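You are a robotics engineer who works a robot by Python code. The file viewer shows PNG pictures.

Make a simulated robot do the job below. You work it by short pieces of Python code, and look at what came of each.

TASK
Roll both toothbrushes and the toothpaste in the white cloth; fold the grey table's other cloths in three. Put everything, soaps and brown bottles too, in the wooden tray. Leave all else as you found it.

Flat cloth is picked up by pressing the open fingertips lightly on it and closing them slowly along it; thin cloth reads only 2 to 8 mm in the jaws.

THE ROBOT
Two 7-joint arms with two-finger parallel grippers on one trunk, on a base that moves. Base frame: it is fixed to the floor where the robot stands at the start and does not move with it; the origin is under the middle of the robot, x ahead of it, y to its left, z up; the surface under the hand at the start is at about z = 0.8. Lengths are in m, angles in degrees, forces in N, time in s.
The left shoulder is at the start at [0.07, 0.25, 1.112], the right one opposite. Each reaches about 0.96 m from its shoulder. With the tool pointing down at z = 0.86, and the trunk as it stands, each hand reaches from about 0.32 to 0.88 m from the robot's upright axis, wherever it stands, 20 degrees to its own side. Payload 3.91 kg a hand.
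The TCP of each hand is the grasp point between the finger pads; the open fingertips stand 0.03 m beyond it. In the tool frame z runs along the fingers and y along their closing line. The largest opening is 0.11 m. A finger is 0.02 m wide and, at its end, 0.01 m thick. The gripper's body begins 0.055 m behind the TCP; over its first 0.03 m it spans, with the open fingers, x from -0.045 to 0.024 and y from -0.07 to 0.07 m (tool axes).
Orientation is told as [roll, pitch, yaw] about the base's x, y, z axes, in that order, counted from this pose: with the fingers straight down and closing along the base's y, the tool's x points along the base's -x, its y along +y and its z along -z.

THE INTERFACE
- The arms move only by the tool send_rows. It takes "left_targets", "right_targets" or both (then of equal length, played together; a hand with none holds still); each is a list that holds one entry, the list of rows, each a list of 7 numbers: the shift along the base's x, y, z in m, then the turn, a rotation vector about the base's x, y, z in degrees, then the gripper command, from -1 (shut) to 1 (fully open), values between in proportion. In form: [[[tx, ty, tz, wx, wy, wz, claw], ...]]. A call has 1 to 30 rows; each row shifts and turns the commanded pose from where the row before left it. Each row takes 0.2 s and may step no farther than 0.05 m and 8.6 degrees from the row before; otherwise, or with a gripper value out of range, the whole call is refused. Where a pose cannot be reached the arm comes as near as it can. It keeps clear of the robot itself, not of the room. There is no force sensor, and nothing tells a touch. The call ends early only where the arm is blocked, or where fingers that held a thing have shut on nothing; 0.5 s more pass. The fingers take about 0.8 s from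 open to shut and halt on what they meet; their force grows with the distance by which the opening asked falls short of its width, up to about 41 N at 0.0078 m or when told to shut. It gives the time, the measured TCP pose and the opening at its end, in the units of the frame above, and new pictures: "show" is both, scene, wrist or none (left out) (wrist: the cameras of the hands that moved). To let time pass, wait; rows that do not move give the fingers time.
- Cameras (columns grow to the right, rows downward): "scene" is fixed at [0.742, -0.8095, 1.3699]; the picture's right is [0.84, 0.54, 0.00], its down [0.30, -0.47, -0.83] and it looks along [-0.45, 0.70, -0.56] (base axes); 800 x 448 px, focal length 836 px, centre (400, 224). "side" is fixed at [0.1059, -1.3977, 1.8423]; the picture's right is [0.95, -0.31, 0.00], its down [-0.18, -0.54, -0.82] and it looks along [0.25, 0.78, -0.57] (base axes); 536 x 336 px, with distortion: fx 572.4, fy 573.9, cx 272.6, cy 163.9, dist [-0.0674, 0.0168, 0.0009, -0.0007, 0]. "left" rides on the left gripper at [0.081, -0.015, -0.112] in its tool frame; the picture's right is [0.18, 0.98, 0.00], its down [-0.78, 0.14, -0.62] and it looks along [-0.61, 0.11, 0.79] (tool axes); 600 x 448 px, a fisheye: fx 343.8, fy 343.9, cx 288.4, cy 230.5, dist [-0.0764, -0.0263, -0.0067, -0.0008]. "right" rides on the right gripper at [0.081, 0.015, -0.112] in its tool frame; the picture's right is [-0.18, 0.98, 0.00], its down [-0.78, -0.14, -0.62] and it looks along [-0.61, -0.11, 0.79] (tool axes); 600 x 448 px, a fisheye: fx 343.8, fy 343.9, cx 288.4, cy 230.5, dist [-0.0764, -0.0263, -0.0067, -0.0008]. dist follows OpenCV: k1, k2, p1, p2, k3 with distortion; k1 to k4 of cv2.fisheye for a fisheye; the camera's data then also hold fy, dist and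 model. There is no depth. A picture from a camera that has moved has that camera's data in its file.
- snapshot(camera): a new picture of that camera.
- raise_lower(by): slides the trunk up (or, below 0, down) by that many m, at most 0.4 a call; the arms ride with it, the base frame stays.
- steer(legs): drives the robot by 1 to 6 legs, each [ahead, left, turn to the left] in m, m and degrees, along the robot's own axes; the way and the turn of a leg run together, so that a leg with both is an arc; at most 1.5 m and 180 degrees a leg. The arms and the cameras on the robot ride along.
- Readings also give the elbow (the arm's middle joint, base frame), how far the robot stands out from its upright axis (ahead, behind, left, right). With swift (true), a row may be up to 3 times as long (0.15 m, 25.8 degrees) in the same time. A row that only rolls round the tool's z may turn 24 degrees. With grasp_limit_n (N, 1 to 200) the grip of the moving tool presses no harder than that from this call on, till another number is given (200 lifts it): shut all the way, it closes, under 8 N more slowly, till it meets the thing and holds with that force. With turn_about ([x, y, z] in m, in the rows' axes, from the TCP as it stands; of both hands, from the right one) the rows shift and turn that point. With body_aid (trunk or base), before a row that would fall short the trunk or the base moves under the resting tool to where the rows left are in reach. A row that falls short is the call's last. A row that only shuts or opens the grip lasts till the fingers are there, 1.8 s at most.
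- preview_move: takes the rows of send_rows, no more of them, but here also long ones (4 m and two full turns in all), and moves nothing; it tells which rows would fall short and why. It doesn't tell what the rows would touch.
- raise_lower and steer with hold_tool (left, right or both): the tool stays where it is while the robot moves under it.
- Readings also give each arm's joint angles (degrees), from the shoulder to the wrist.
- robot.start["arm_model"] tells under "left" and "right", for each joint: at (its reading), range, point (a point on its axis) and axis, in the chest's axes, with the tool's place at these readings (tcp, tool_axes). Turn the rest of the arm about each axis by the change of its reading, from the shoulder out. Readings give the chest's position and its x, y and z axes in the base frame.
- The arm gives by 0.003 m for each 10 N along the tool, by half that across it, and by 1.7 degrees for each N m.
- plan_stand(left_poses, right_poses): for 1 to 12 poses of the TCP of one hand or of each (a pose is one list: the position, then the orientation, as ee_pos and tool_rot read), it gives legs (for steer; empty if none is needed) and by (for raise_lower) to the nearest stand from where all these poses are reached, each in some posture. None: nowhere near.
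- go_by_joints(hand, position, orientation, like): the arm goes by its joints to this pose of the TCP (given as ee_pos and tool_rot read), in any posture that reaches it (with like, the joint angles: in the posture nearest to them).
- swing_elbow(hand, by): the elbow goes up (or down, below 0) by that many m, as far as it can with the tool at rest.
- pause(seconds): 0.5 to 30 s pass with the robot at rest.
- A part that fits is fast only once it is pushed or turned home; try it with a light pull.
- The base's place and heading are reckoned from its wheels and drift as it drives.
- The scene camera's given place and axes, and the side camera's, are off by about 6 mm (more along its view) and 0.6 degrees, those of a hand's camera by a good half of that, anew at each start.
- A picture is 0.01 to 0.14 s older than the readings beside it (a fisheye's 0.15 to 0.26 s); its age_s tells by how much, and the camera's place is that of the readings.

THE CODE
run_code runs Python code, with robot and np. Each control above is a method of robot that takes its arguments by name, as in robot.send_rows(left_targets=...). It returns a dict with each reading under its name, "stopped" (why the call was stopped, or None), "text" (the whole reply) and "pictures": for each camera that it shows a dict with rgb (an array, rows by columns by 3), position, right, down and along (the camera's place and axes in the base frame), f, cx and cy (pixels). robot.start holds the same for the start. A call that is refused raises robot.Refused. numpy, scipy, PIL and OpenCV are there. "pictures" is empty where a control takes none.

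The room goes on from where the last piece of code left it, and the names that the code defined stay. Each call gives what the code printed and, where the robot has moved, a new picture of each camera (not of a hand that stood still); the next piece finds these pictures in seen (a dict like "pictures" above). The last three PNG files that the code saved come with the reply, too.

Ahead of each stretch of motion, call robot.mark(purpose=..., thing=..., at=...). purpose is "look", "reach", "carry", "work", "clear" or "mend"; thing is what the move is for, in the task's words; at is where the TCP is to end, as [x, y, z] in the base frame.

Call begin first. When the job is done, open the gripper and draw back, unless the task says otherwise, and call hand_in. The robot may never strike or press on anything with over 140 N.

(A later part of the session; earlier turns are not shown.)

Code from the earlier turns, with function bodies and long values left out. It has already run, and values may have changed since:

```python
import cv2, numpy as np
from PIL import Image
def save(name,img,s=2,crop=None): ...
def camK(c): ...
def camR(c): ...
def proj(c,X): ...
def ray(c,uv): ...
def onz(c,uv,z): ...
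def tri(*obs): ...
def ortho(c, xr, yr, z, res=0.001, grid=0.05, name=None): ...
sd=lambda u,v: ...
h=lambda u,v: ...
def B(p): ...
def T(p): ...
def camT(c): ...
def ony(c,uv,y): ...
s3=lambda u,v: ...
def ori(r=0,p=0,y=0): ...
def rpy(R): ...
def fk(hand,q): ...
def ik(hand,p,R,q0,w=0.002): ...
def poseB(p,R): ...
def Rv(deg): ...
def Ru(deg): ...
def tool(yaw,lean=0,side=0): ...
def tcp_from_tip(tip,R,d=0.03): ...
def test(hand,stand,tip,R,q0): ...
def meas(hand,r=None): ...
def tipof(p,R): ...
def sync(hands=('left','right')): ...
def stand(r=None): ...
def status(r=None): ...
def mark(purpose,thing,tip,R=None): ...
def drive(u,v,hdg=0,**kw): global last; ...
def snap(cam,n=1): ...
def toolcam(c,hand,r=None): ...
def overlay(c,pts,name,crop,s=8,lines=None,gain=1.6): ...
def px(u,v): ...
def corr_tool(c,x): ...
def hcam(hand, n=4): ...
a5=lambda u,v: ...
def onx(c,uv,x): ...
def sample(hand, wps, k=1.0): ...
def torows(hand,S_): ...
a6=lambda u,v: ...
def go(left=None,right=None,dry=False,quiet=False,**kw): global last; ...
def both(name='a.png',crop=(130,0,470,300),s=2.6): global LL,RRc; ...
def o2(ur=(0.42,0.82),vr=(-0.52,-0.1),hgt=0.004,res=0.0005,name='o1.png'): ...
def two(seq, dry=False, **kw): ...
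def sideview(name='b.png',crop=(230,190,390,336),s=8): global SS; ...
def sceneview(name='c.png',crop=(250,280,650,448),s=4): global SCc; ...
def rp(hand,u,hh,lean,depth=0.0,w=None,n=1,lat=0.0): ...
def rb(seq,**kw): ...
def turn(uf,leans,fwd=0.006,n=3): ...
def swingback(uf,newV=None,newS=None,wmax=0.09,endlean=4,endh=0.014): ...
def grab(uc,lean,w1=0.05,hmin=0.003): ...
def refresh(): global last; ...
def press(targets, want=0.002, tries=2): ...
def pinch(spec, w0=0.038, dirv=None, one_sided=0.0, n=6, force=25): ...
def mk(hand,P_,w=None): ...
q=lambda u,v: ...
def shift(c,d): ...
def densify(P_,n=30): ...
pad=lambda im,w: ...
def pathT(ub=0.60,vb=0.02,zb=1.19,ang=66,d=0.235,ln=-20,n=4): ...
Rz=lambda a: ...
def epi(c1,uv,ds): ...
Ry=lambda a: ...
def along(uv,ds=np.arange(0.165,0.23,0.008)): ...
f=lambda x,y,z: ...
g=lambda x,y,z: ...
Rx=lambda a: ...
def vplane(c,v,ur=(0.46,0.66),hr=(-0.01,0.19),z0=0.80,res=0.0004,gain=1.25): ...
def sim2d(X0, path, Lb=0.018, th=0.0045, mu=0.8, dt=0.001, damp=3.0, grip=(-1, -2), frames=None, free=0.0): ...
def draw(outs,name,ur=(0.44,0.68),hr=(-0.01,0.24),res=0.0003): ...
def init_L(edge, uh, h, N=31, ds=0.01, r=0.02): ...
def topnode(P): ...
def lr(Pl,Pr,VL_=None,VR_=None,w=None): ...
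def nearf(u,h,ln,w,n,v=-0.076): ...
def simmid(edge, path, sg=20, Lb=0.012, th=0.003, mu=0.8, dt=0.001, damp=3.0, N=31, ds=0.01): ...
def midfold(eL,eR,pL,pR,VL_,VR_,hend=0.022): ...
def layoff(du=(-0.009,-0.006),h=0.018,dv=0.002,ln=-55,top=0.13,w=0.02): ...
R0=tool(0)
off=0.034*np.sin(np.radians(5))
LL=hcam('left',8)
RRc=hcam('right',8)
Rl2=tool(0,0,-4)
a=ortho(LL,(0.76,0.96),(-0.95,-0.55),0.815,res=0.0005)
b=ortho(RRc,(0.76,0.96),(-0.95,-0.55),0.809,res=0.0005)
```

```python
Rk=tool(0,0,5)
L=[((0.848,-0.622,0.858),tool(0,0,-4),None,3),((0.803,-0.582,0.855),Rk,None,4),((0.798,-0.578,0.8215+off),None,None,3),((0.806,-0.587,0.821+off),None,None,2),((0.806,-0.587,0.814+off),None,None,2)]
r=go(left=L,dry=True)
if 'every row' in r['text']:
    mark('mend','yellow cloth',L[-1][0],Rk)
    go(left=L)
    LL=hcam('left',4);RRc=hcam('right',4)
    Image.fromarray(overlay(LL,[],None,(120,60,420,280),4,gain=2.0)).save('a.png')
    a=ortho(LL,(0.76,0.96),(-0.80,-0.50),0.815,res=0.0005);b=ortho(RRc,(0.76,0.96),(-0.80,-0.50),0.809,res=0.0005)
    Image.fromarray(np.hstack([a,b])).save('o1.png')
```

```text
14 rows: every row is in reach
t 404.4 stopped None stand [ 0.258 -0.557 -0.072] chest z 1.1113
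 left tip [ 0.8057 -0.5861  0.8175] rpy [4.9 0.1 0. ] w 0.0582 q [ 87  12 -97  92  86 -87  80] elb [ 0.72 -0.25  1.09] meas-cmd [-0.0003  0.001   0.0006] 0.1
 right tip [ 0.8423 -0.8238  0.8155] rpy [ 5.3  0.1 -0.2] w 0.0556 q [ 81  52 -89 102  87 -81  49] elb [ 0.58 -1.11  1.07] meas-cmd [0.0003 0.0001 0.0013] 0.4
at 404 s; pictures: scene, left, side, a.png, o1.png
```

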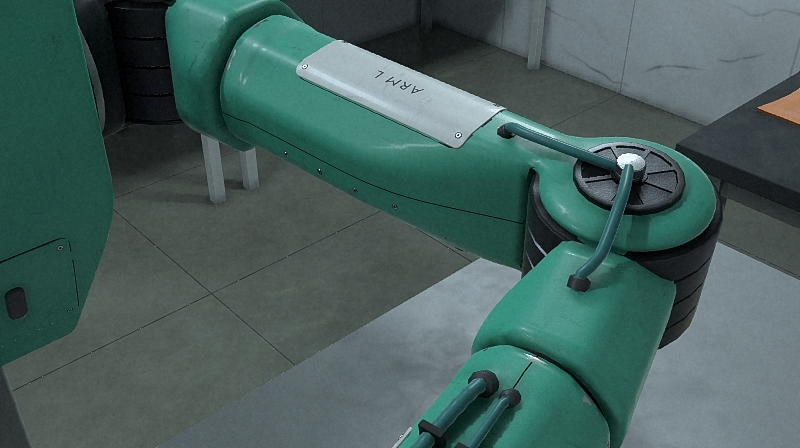

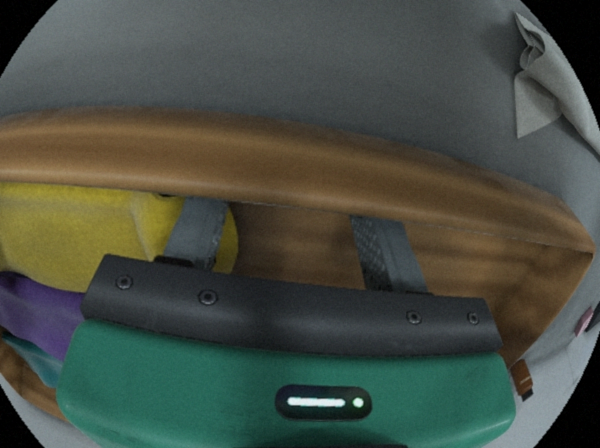

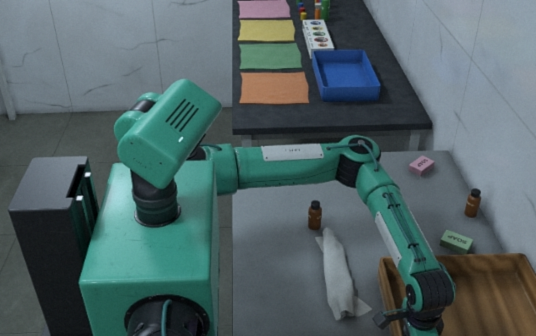

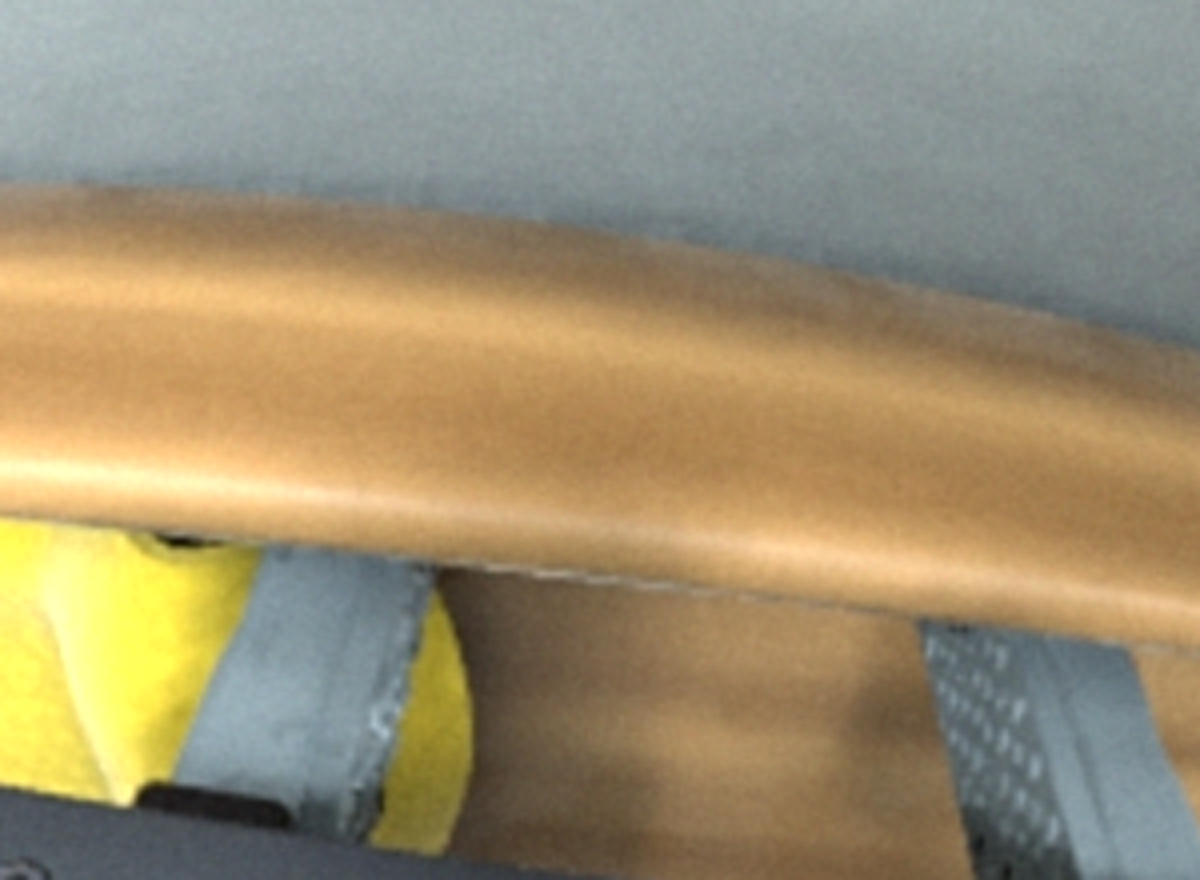

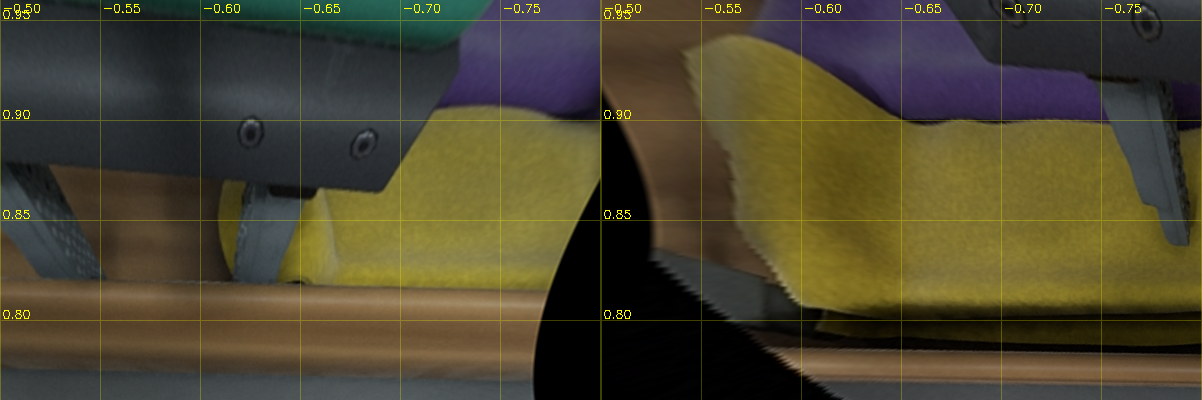

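```python
z=0.814+off-0.0025
mark('mend','yellow cloth',(0.805,-0.547,z),Rk)
go(left=[((0.806,-0.587,z),None,None,1),((0.805,-0.547,z-0.0005),None,None,5)])
LL=hcam('left',4);RRc=hcam('right',4)
a=overlay(LL,[],None,(0,100,400,340),2.2,gain=1.6);b=overlay(RRc,[],None,(360,30,600,270),2.2,gain=1.8)
Image.fromarray(np.hstack([a,b])).save('a.png')
a=ortho(LL,(0.76,0.96),(-0.80,-0.50),0.815,res=0.0005);b=ortho(RRc,(0.76,0.96),(-0.80,-0.50),0.809,res=0.0005)
Image.fromarray(np.hstack([a,b])).save('o1.png')
```

```text
t 406.0 stopped None stand [ 0.258 -0.557 -0.072] chest z 1.1116
 left tip [ 0.8048 -0.5469  0.8149] rpy [4.7 0.  0. ] w 0.0585 q [ 88  17 -98  96  86 -86  79] elb [ 0.71 -0.21  1.09] meas-cmd [-0.0002  0.0003  0.001 ] 0.3
 right tip [ 0.8423 -0.8239  0.8155] rpy [ 5.3  0.1 -0.1] w 0.0556 q [ 81  52 -89 102  87 -81  49] elb [ 0.58 -1.11  1.07] meas-cmd [ 0.0004 -0.      0.0013] 0.3
at 406 s; pictures: scene, left, side, a.png, o1.png
```

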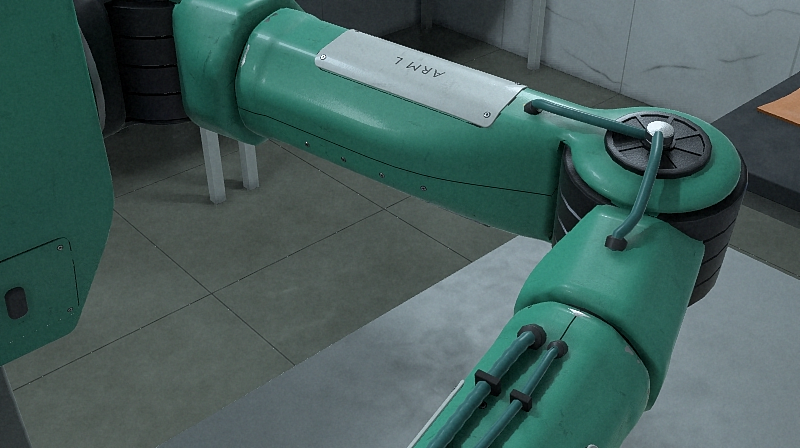

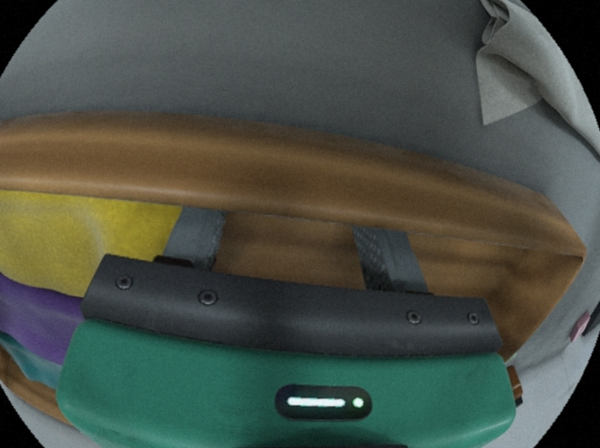

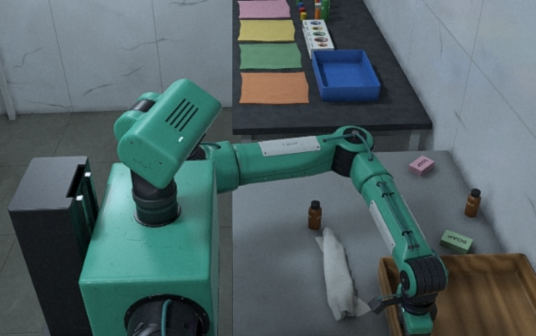

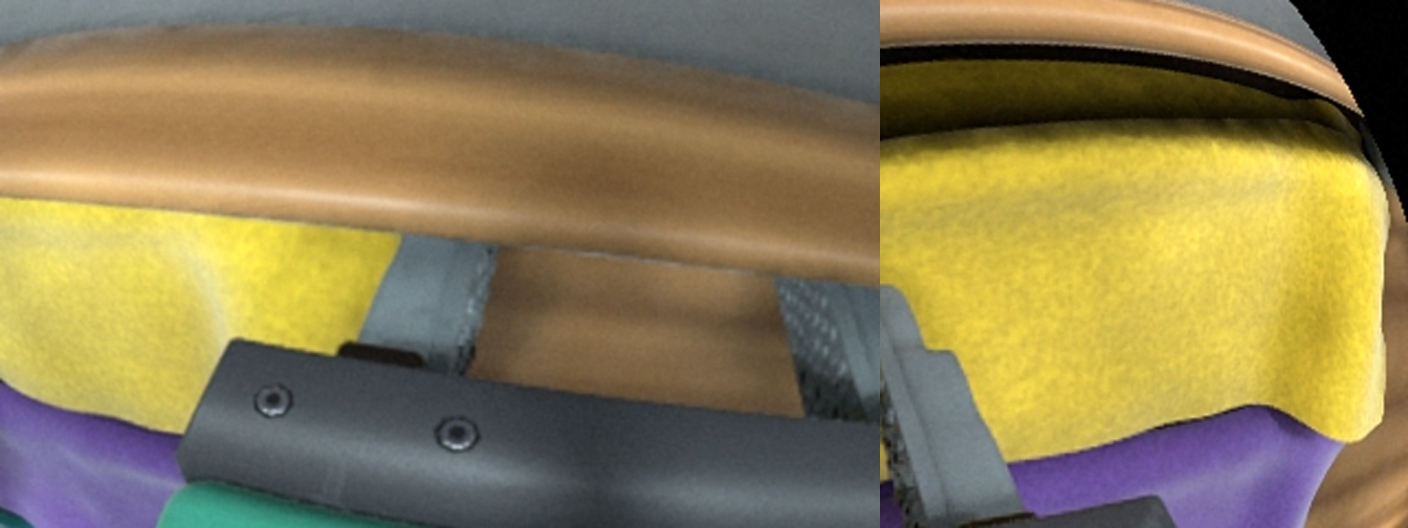

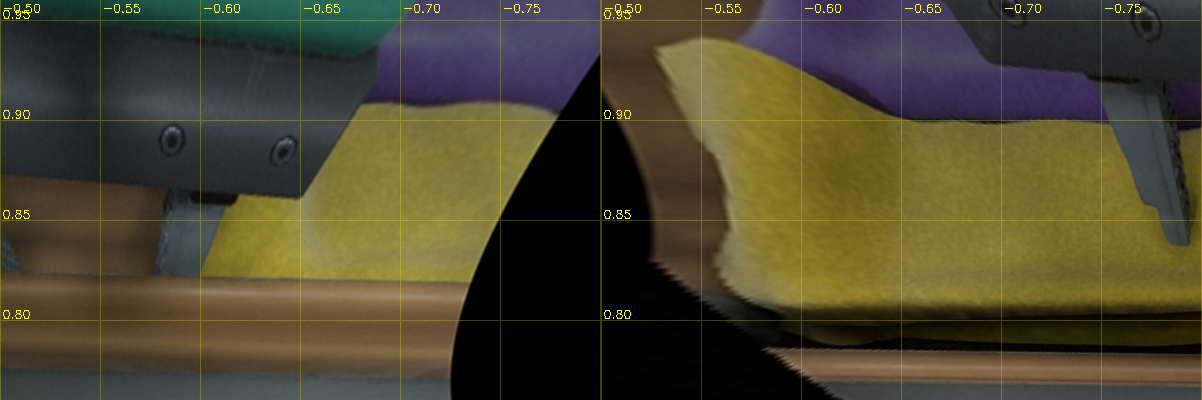

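```python
mark('mend','yellow cloth',(0.88,-0.575,0.89),R0)
go(left=[((0.806,-0.545,0.84),None,None,2),((0.88,-0.565,0.895),R0,0.03,4)])
LL=hcam('left',4);RRc=hcam('right',4)
a=overlay(LL,[],None,(40,0,400,280),3,gain=1.6);b=overlay(RRc,[],None,(400,0,600,280),3,gain=1.8)
Image.fromarray(np.hstack([a,b])).save('a.png')
a=ortho(LL,(0.76,0.99),(-0.80,-0.50),0.815,res=0.0005);b=ortho(RRc,(0.76,0.99),(-0.80,-0.50),0.809,res=0.0005)
Image.fromarray(np.hstack([a,b])).save('o1.png')
print(LL['position'],RRc['position'])
```

```text
t 407.7 stopped None stand [ 0.258 -0.557 -0.072] chest z 1.1088
 left tip [ 0.8798 -0.5645  0.8953] rpy [ 0.3  0.  -0.1] w 0.0296 q [ 93  14 -92  82  92 -89  68] elb [ 0.72 -0.23  1.13] meas-cmd [-0.0002  0.0004  0.0003] 0.3
 right tip [ 0.8424 -0.8238  0.8155] rpy [ 5.2  0.1 -0.1] w 0.0556 q [ 81  52 -89 102  87 -81  49] elb [ 0.58 -1.11  1.07] meas-cmd [0.0004 0.0001 0.0013] 0.2
[ 0.79846913 -0.58195227  1.03588444] [ 0.7606983  -0.8220976   0.95580422]
at 408 s; pictures: scene, left, side, a.png, o1.png
```

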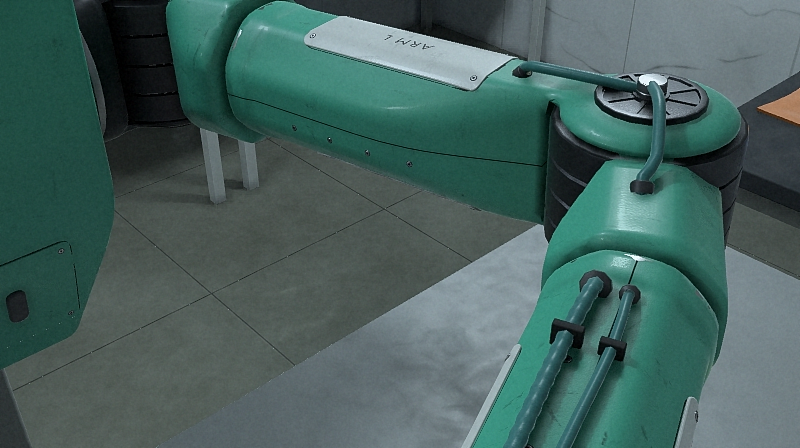

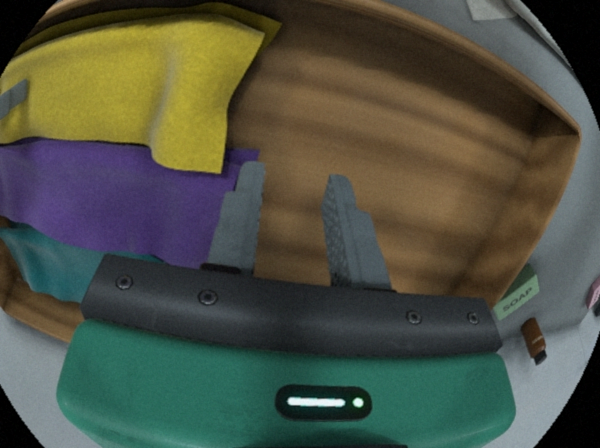

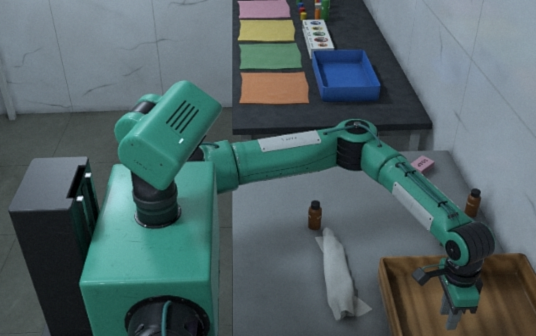

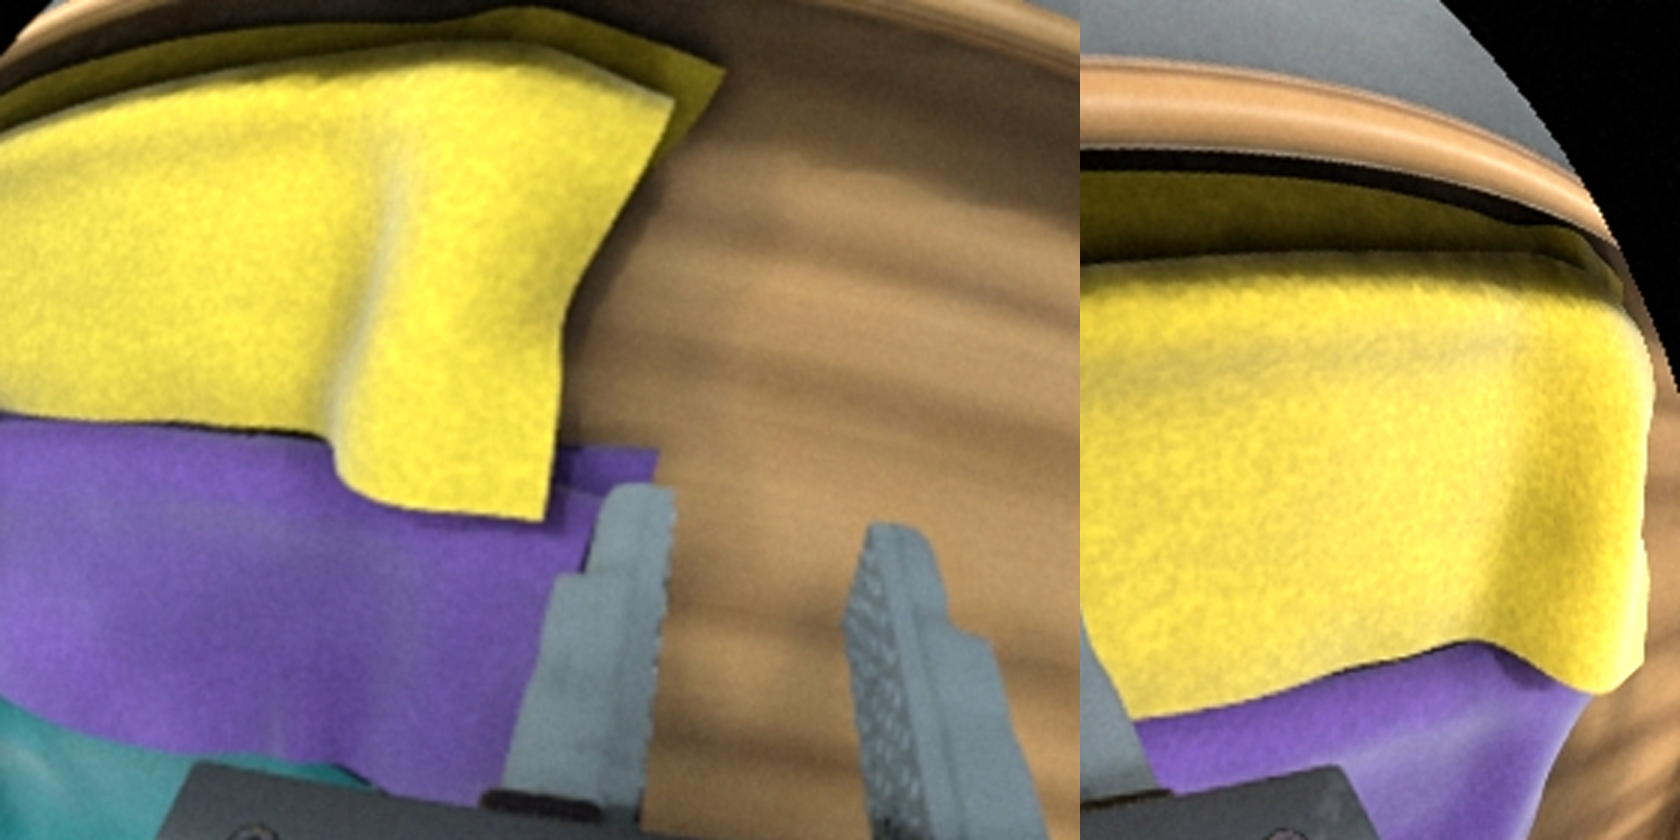

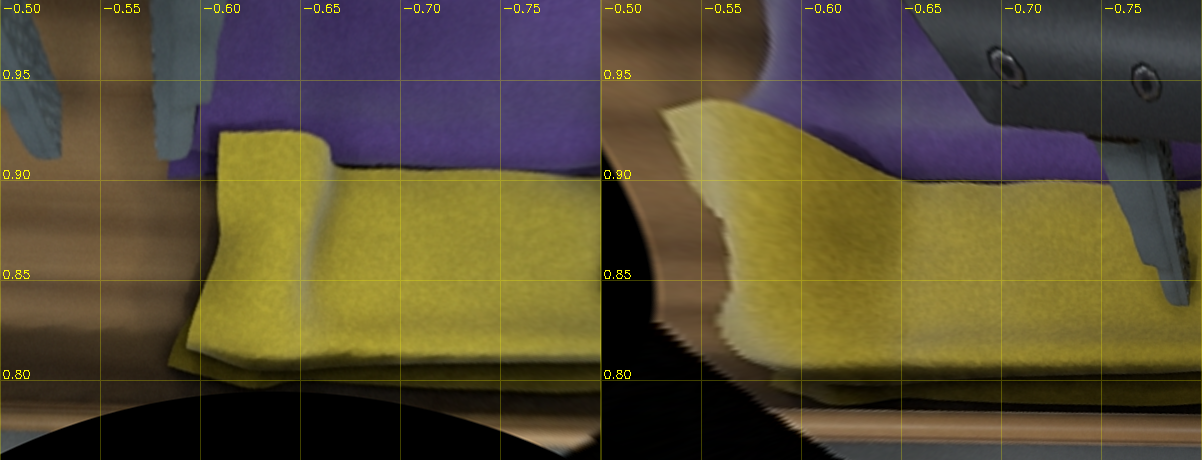

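```python
go(left=[((0.88,-0.56,0.828),tool(0,0,-12),0.03,5)])
LL=hcam('left',6)
Image.fromarray(overlay(LL,[],None,(60,40,360,300),4,gain=1.8)).save('a.png')
a=ortho(LL,(0.76,0.99),(-0.75,-0.50),0.815,res=0.0004)
Image.fromarray(np.clip(a*1.6,0,255).astype(np.uint8)).save('o1.png')
print(LL['position'])
```

```text
t 409.2 stopped None stand [ 0.258 -0.557 -0.072] chest z 1.1101
 left tip [ 0.8794 -0.5597  0.8286] rpy [-11.9  -0.1  -0.1] w 0.0296 q [ 84  20 -91  86  90 -76  65] elb [ 0.7  -0.19  1.07] meas-cmd [-0.0007  0.0002  0.0007] 0.2
 right tip [ 0.8423 -0.8238  0.8155] rpy [ 5.2  0.1 -0.2] w 0.0556 q [ 81  52 -89 102  87 -81  49] elb [ 0.58 -1.11  1.07] meas-cmd [0.0003 0.0001 0.0013] 0.3
[ 0.79783531 -0.54705944  0.96962438]
at 409 s; pictures: scene, left, side, a.png, o1.png
```

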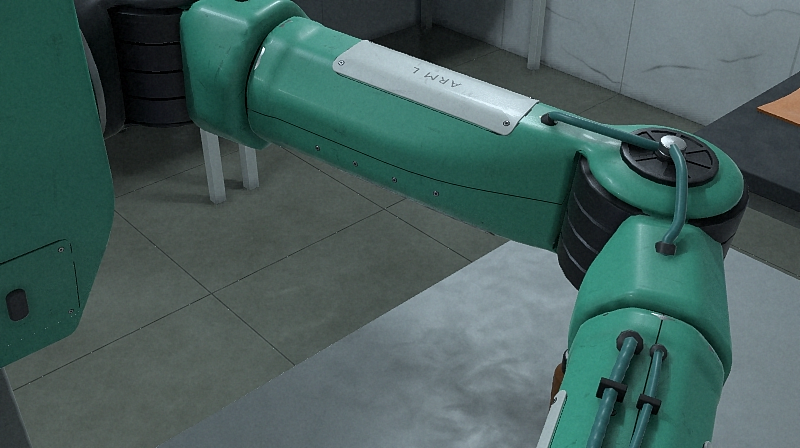

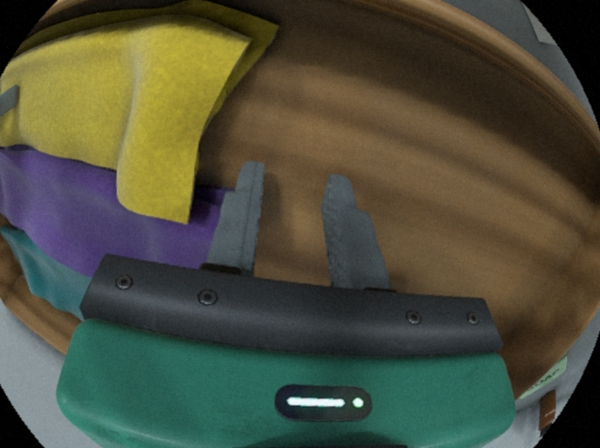

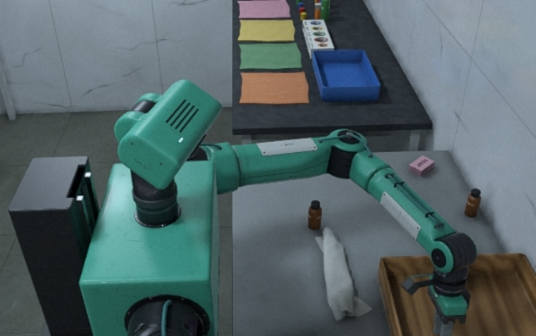

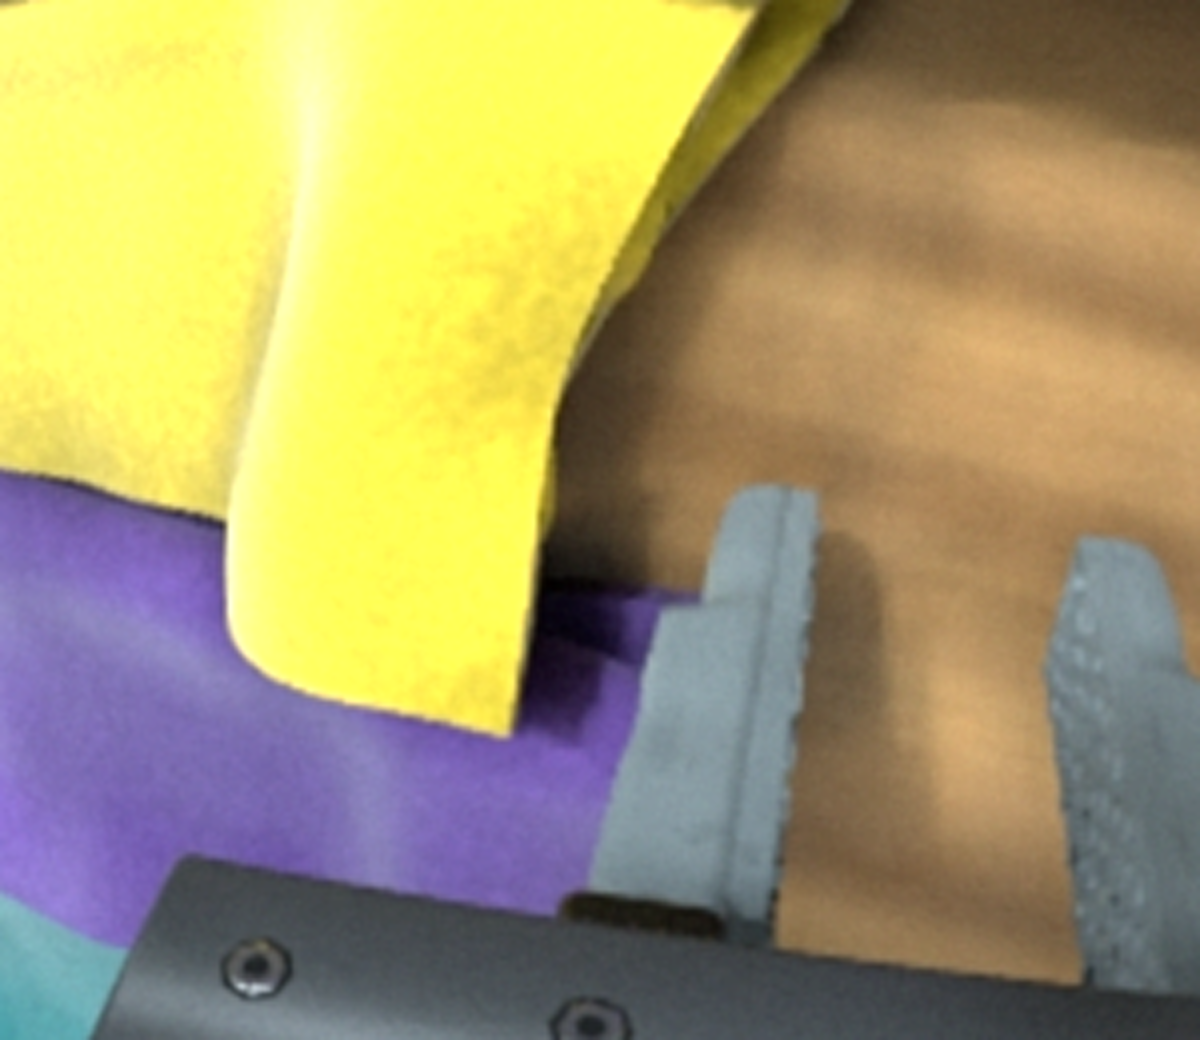

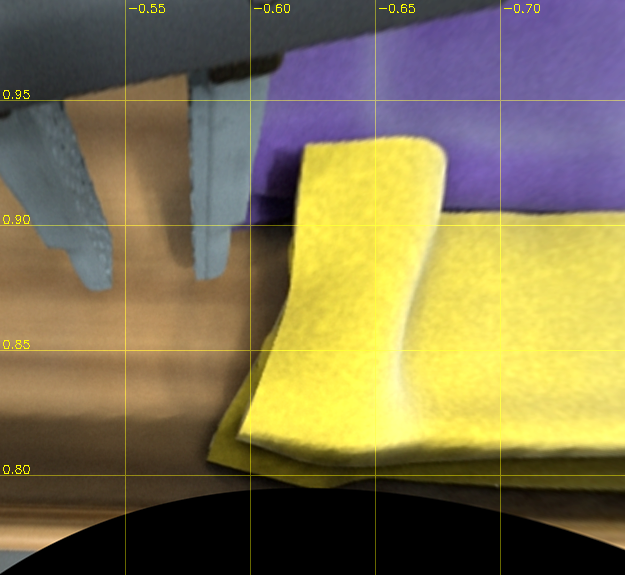

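```python
Rk2=tool(0,0,2)
mark('mend','yellow cloth',(0.879,-0.606,0.8132),Rk2)
go(left=[((0.879,-0.605,0.826),Rk2,None,5),((0.879,-0.606,0.8132),None,None,3)])
LL=hcam('left',6);RRc=hcam('right',4)
a=overlay(LL,[],None,(100,20,400,300),3,gain=1.4);b=overlay(RRc,[],None,(400,20,600,300),3,gain=1.6)
Image.fromarray(np.hstack([a,b])).save('a.png')
```

```text
t 411.1 stopped None stand [ 0.258 -0.557 -0.072] chest z 1.1102
 left tip [ 0.8787 -0.6061  0.816 ] rpy [2.  0.1 0. ] w 0.0296 q [ 86   7 -96  76  87 -85  69] elb [ 0.72 -0.28  1.08] meas-cmd [-0.0002 -0.0001  0.0028] 0.1
 right tip [ 0.8423 -0.8238  0.8156] rpy [ 5.3  0.  -0.1] w 0.0556 q [ 81  52 -89 102  87 -81  49] elb [ 0.58 -1.11  1.07] meas-cmd [0.0002 0.     0.0014] 0.3
at 411 s; pictures: scene, left, side, a.png
```

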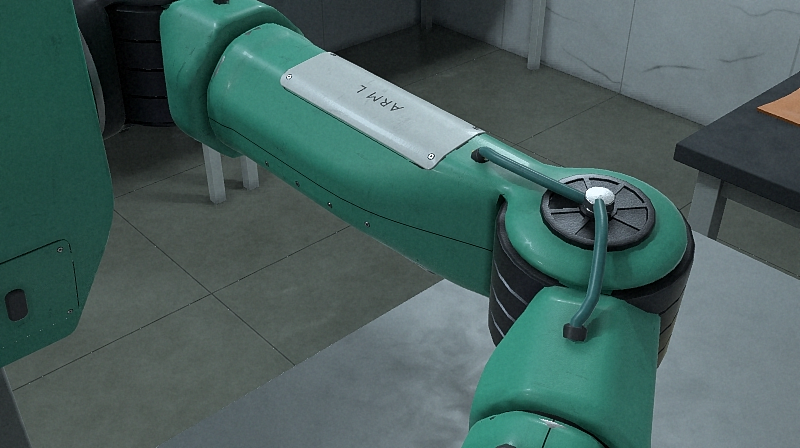

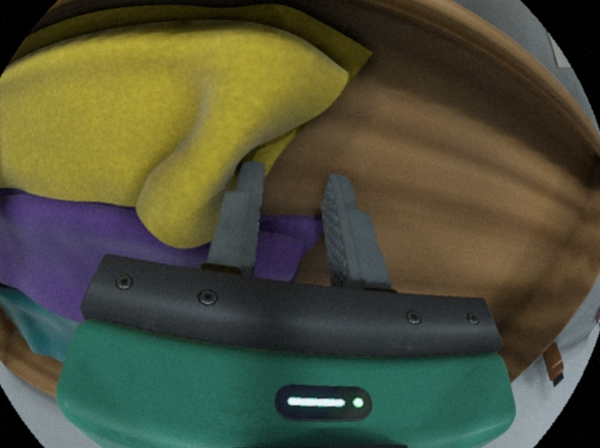

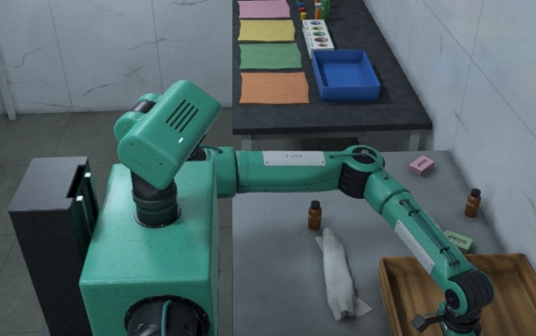

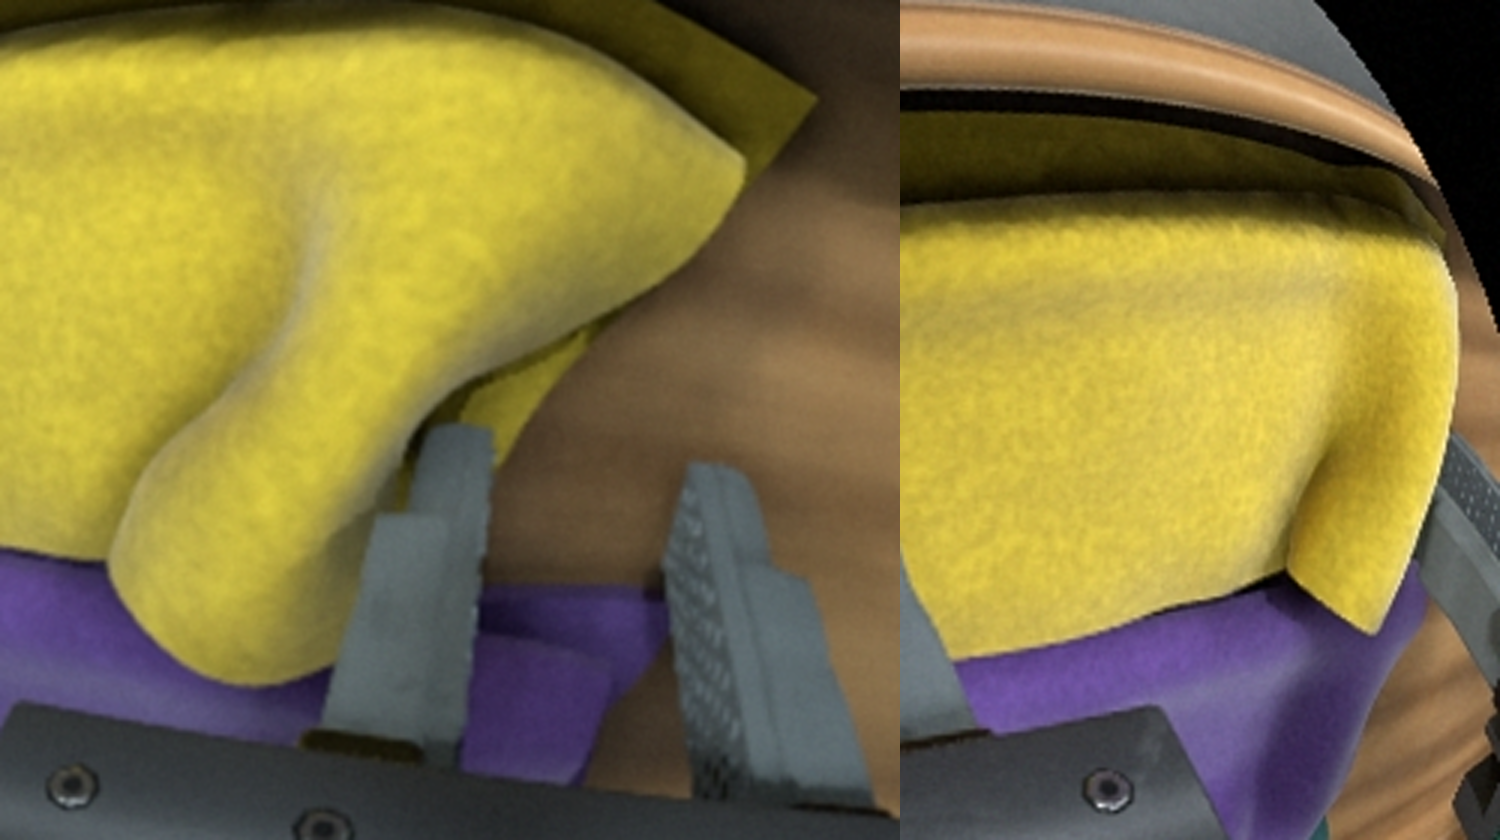

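```python
mark('mend','yellow cloth',(0.879,-0.563,0.8128),Rk2)
go(left=[((0.879,-0.563,0.8128),None,None,6)])
LL=hcam('left',6);RRc=hcam('right',4)
a=overlay(LL,[],None,(40,20,400,300),3,gain=1.4);b=overlay(RRc,[],None,(400,20,600,300),3,gain=1.6)
Image.fromarray(np.hstack([a,b])).save('a.png')
a=ortho(LL,(0.76,0.99),(-0.80,-0.50),0.815,res=0.0005);b=ortho(RRc,(0.76,0.99),(-0.80,-0.50),0.809,res=0.0005)
Image.fromarray(np.hstack([a,b])).save('o1.png')
```

```text
t 412.7 stopped None stand [ 0.258 -0.557 -0.072] chest z 1.1118
 left tip [ 0.8785 -0.5625  0.8133] rpy [2.1 0.1 0. ] w 0.0296 q [ 86  13 -96  81  87 -84  68] elb [ 0.72 -0.24  1.09] meas-cmd [-0.0005  0.0004  0.0005] 0.1
 right tip [ 0.8423 -0.8239  0.8155] rpy [ 5.3  0.1 -0.1] w 0.0556 q [ 81  52 -89 102  87 -81  49] elb [ 0.58 -1.11  1.07] meas-cmd [ 0.0004 -0.      0.0013] 0.3
at 413 s; pictures: scene, left, side, a.png, o1.png
```

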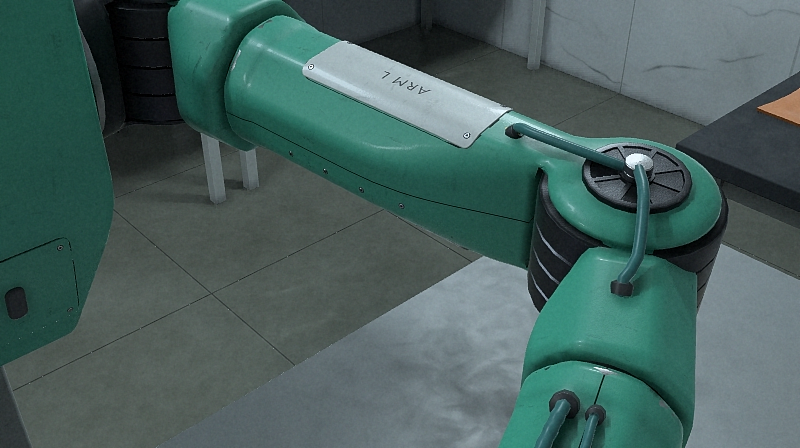

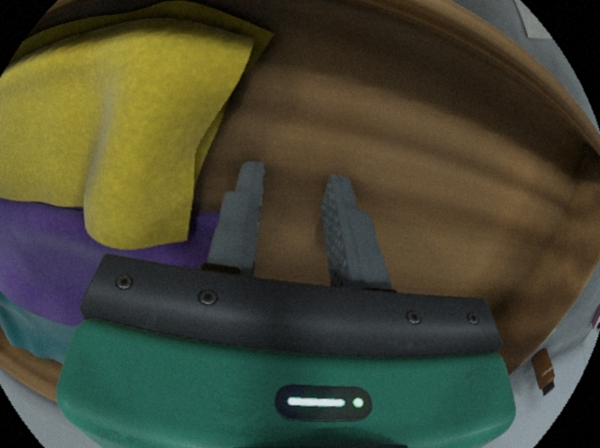

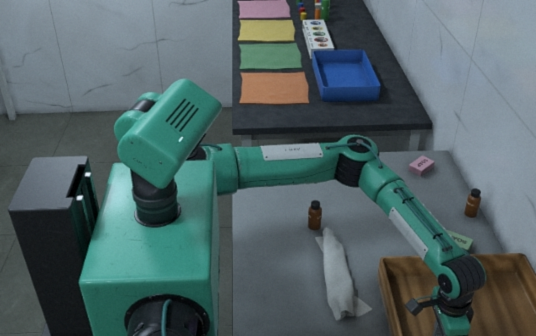

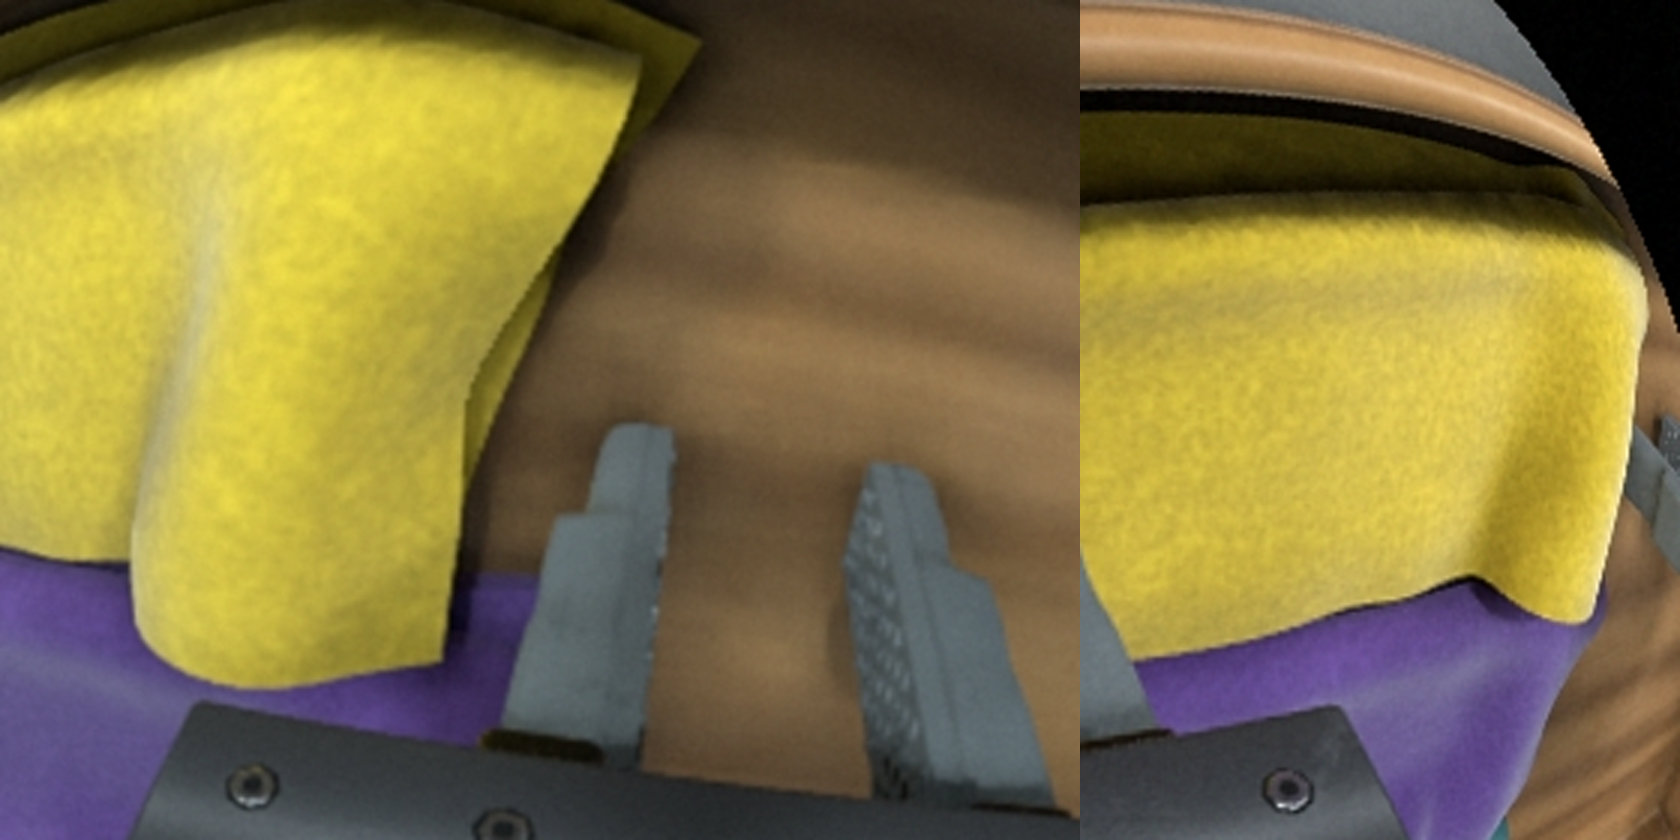

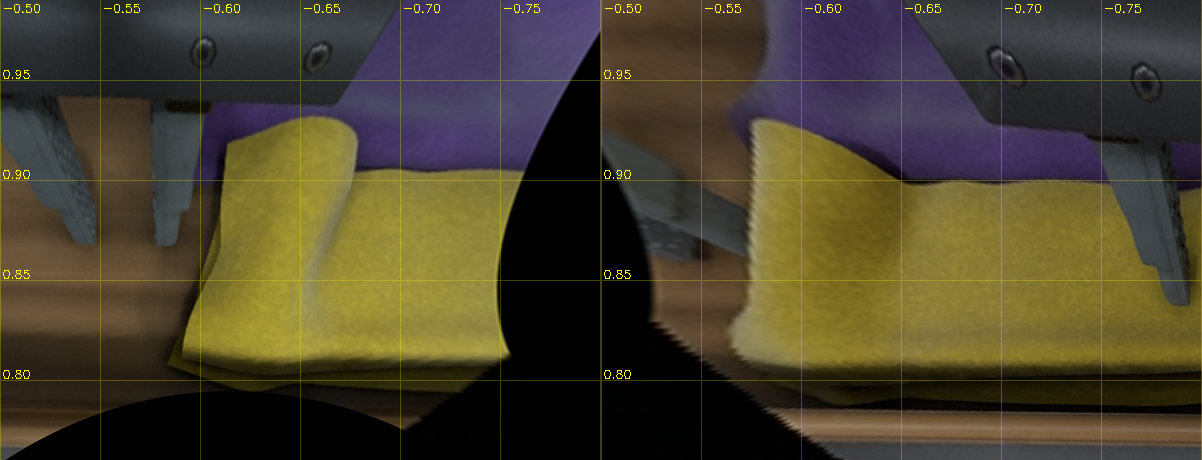

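```python
Rk2=tool(0,0,4)
mark('mend','yellow cloth',(0.884,-0.568,0.8112),Rk2)
go(left=[((0.882,-0.570,0.825),Rk2,None,2),((0.884,-0.603,0.8255),None,None,3),((0.884,-0.604,0.8135),None,None,3)])
LL=hcam('left',6);RRc=hcam('right',4)
a=overlay(LL,[],None,(100,20,400,300),3,gain=1.4);b=overlay(RRc,[],None,(400,20,600,300),3,gain=1.6)
Image.fromarray(np.hstack([a,b])).save('a.png')
```

```text
t 414.8 stopped None stand [ 0.258 -0.557 -0.072] chest z 1.112
 left tip [ 0.8838 -0.6033  0.816 ] rpy [3.9 0.  0. ] w 0.0294 q [ 87   6 -97  74  87 -86  68] elb [ 0.72 -0.28  1.09] meas-cmd [-0.0002  0.0008  0.0025] 0.1
 right tip [ 0.8423 -0.8238  0.8156] rpy [ 5.3  0.  -0.1] w 0.0556 q [ 81  52 -89 102  86 -81  49] elb [ 0.58 -1.11  1.07] meas-cmd [0.0002 0.     0.0014] 0.3
at 415 s; pictures: scene, left, side, a.png
```

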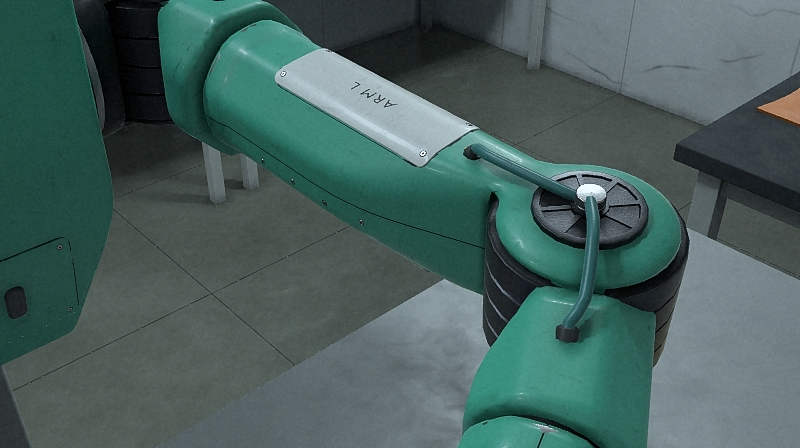

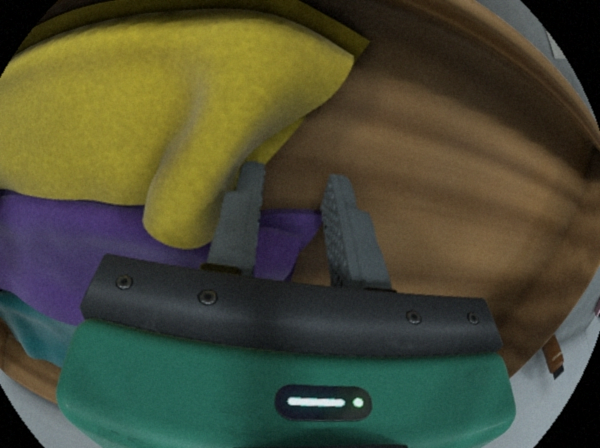

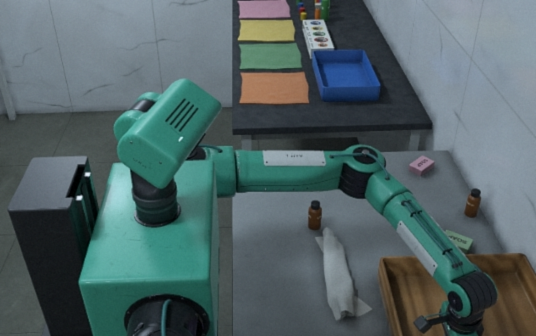

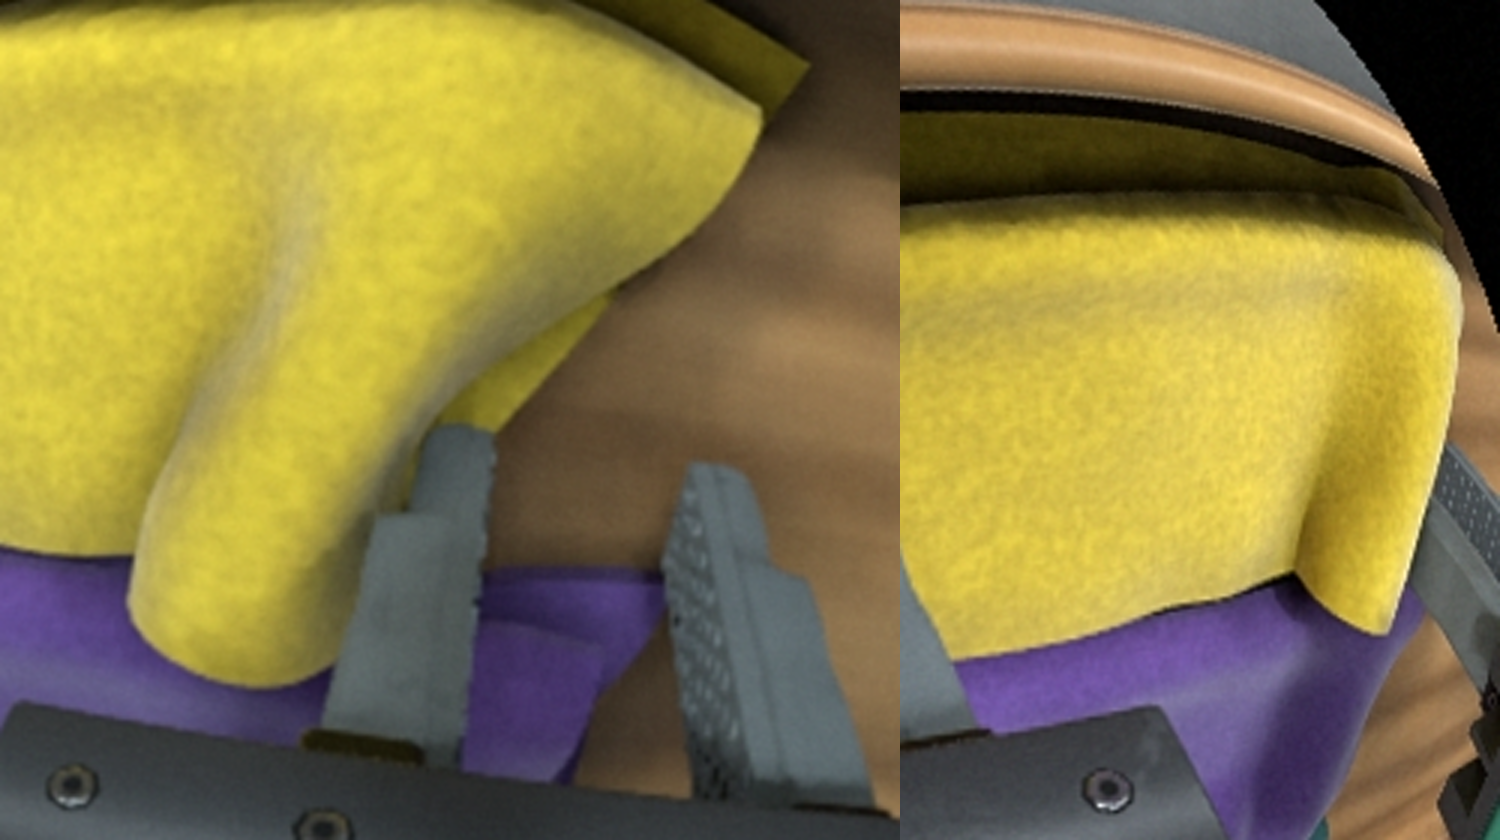

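```python
go(left=[((0.884,-0.602,0.811),None,None,1),((0.884,-0.592,0.8098),None,None,2),((0.884,-0.562,0.8098),None,None,4)])
LL=hcam('left',6);RRc=hcam('right',4)
a=overlay(LL,[],None,(40,20,400,300),3,gain=1.4);b=overlay(RRc,[],None,(400,20,600,300),3,gain=1.6)
Image.fromarray(np.hstack([a,b])).save('a.png')
a=ortho(LL,(0.76,0.99),(-0.80,-0.50),0.815,res=0.0005);b=ortho(RRc,(0.76,0.99),(-0.80,-0.50),0.809,res=0.0005)
Image.fromarray(np.hstack([a,b])).save('o1.png')
```

```text
t 416.4 stopped None stand [ 0.258 -0.557 -0.072] chest z 1.112
 left tip [ 0.8833 -0.5632  0.8125] rpy [ 3.5 -0.1  0. ] w 0.0299 q [ 86  12 -96  79  86 -85  68] elb [ 0.72 -0.24  1.09] meas-cmd [-0.0007 -0.0009  0.0027] 0.5
 right tip [ 0.8423 -0.8238  0.8156] rpy [ 5.3  0.  -0.1] w 0.0556 q [ 81  52 -89 102  87 -81  49] elb [ 0.58 -1.11  1.07] meas-cmd [0.0002 0.     0.0014] 0.3
at 416 s; pictures: scene, left, side, a.png, o1.png
```

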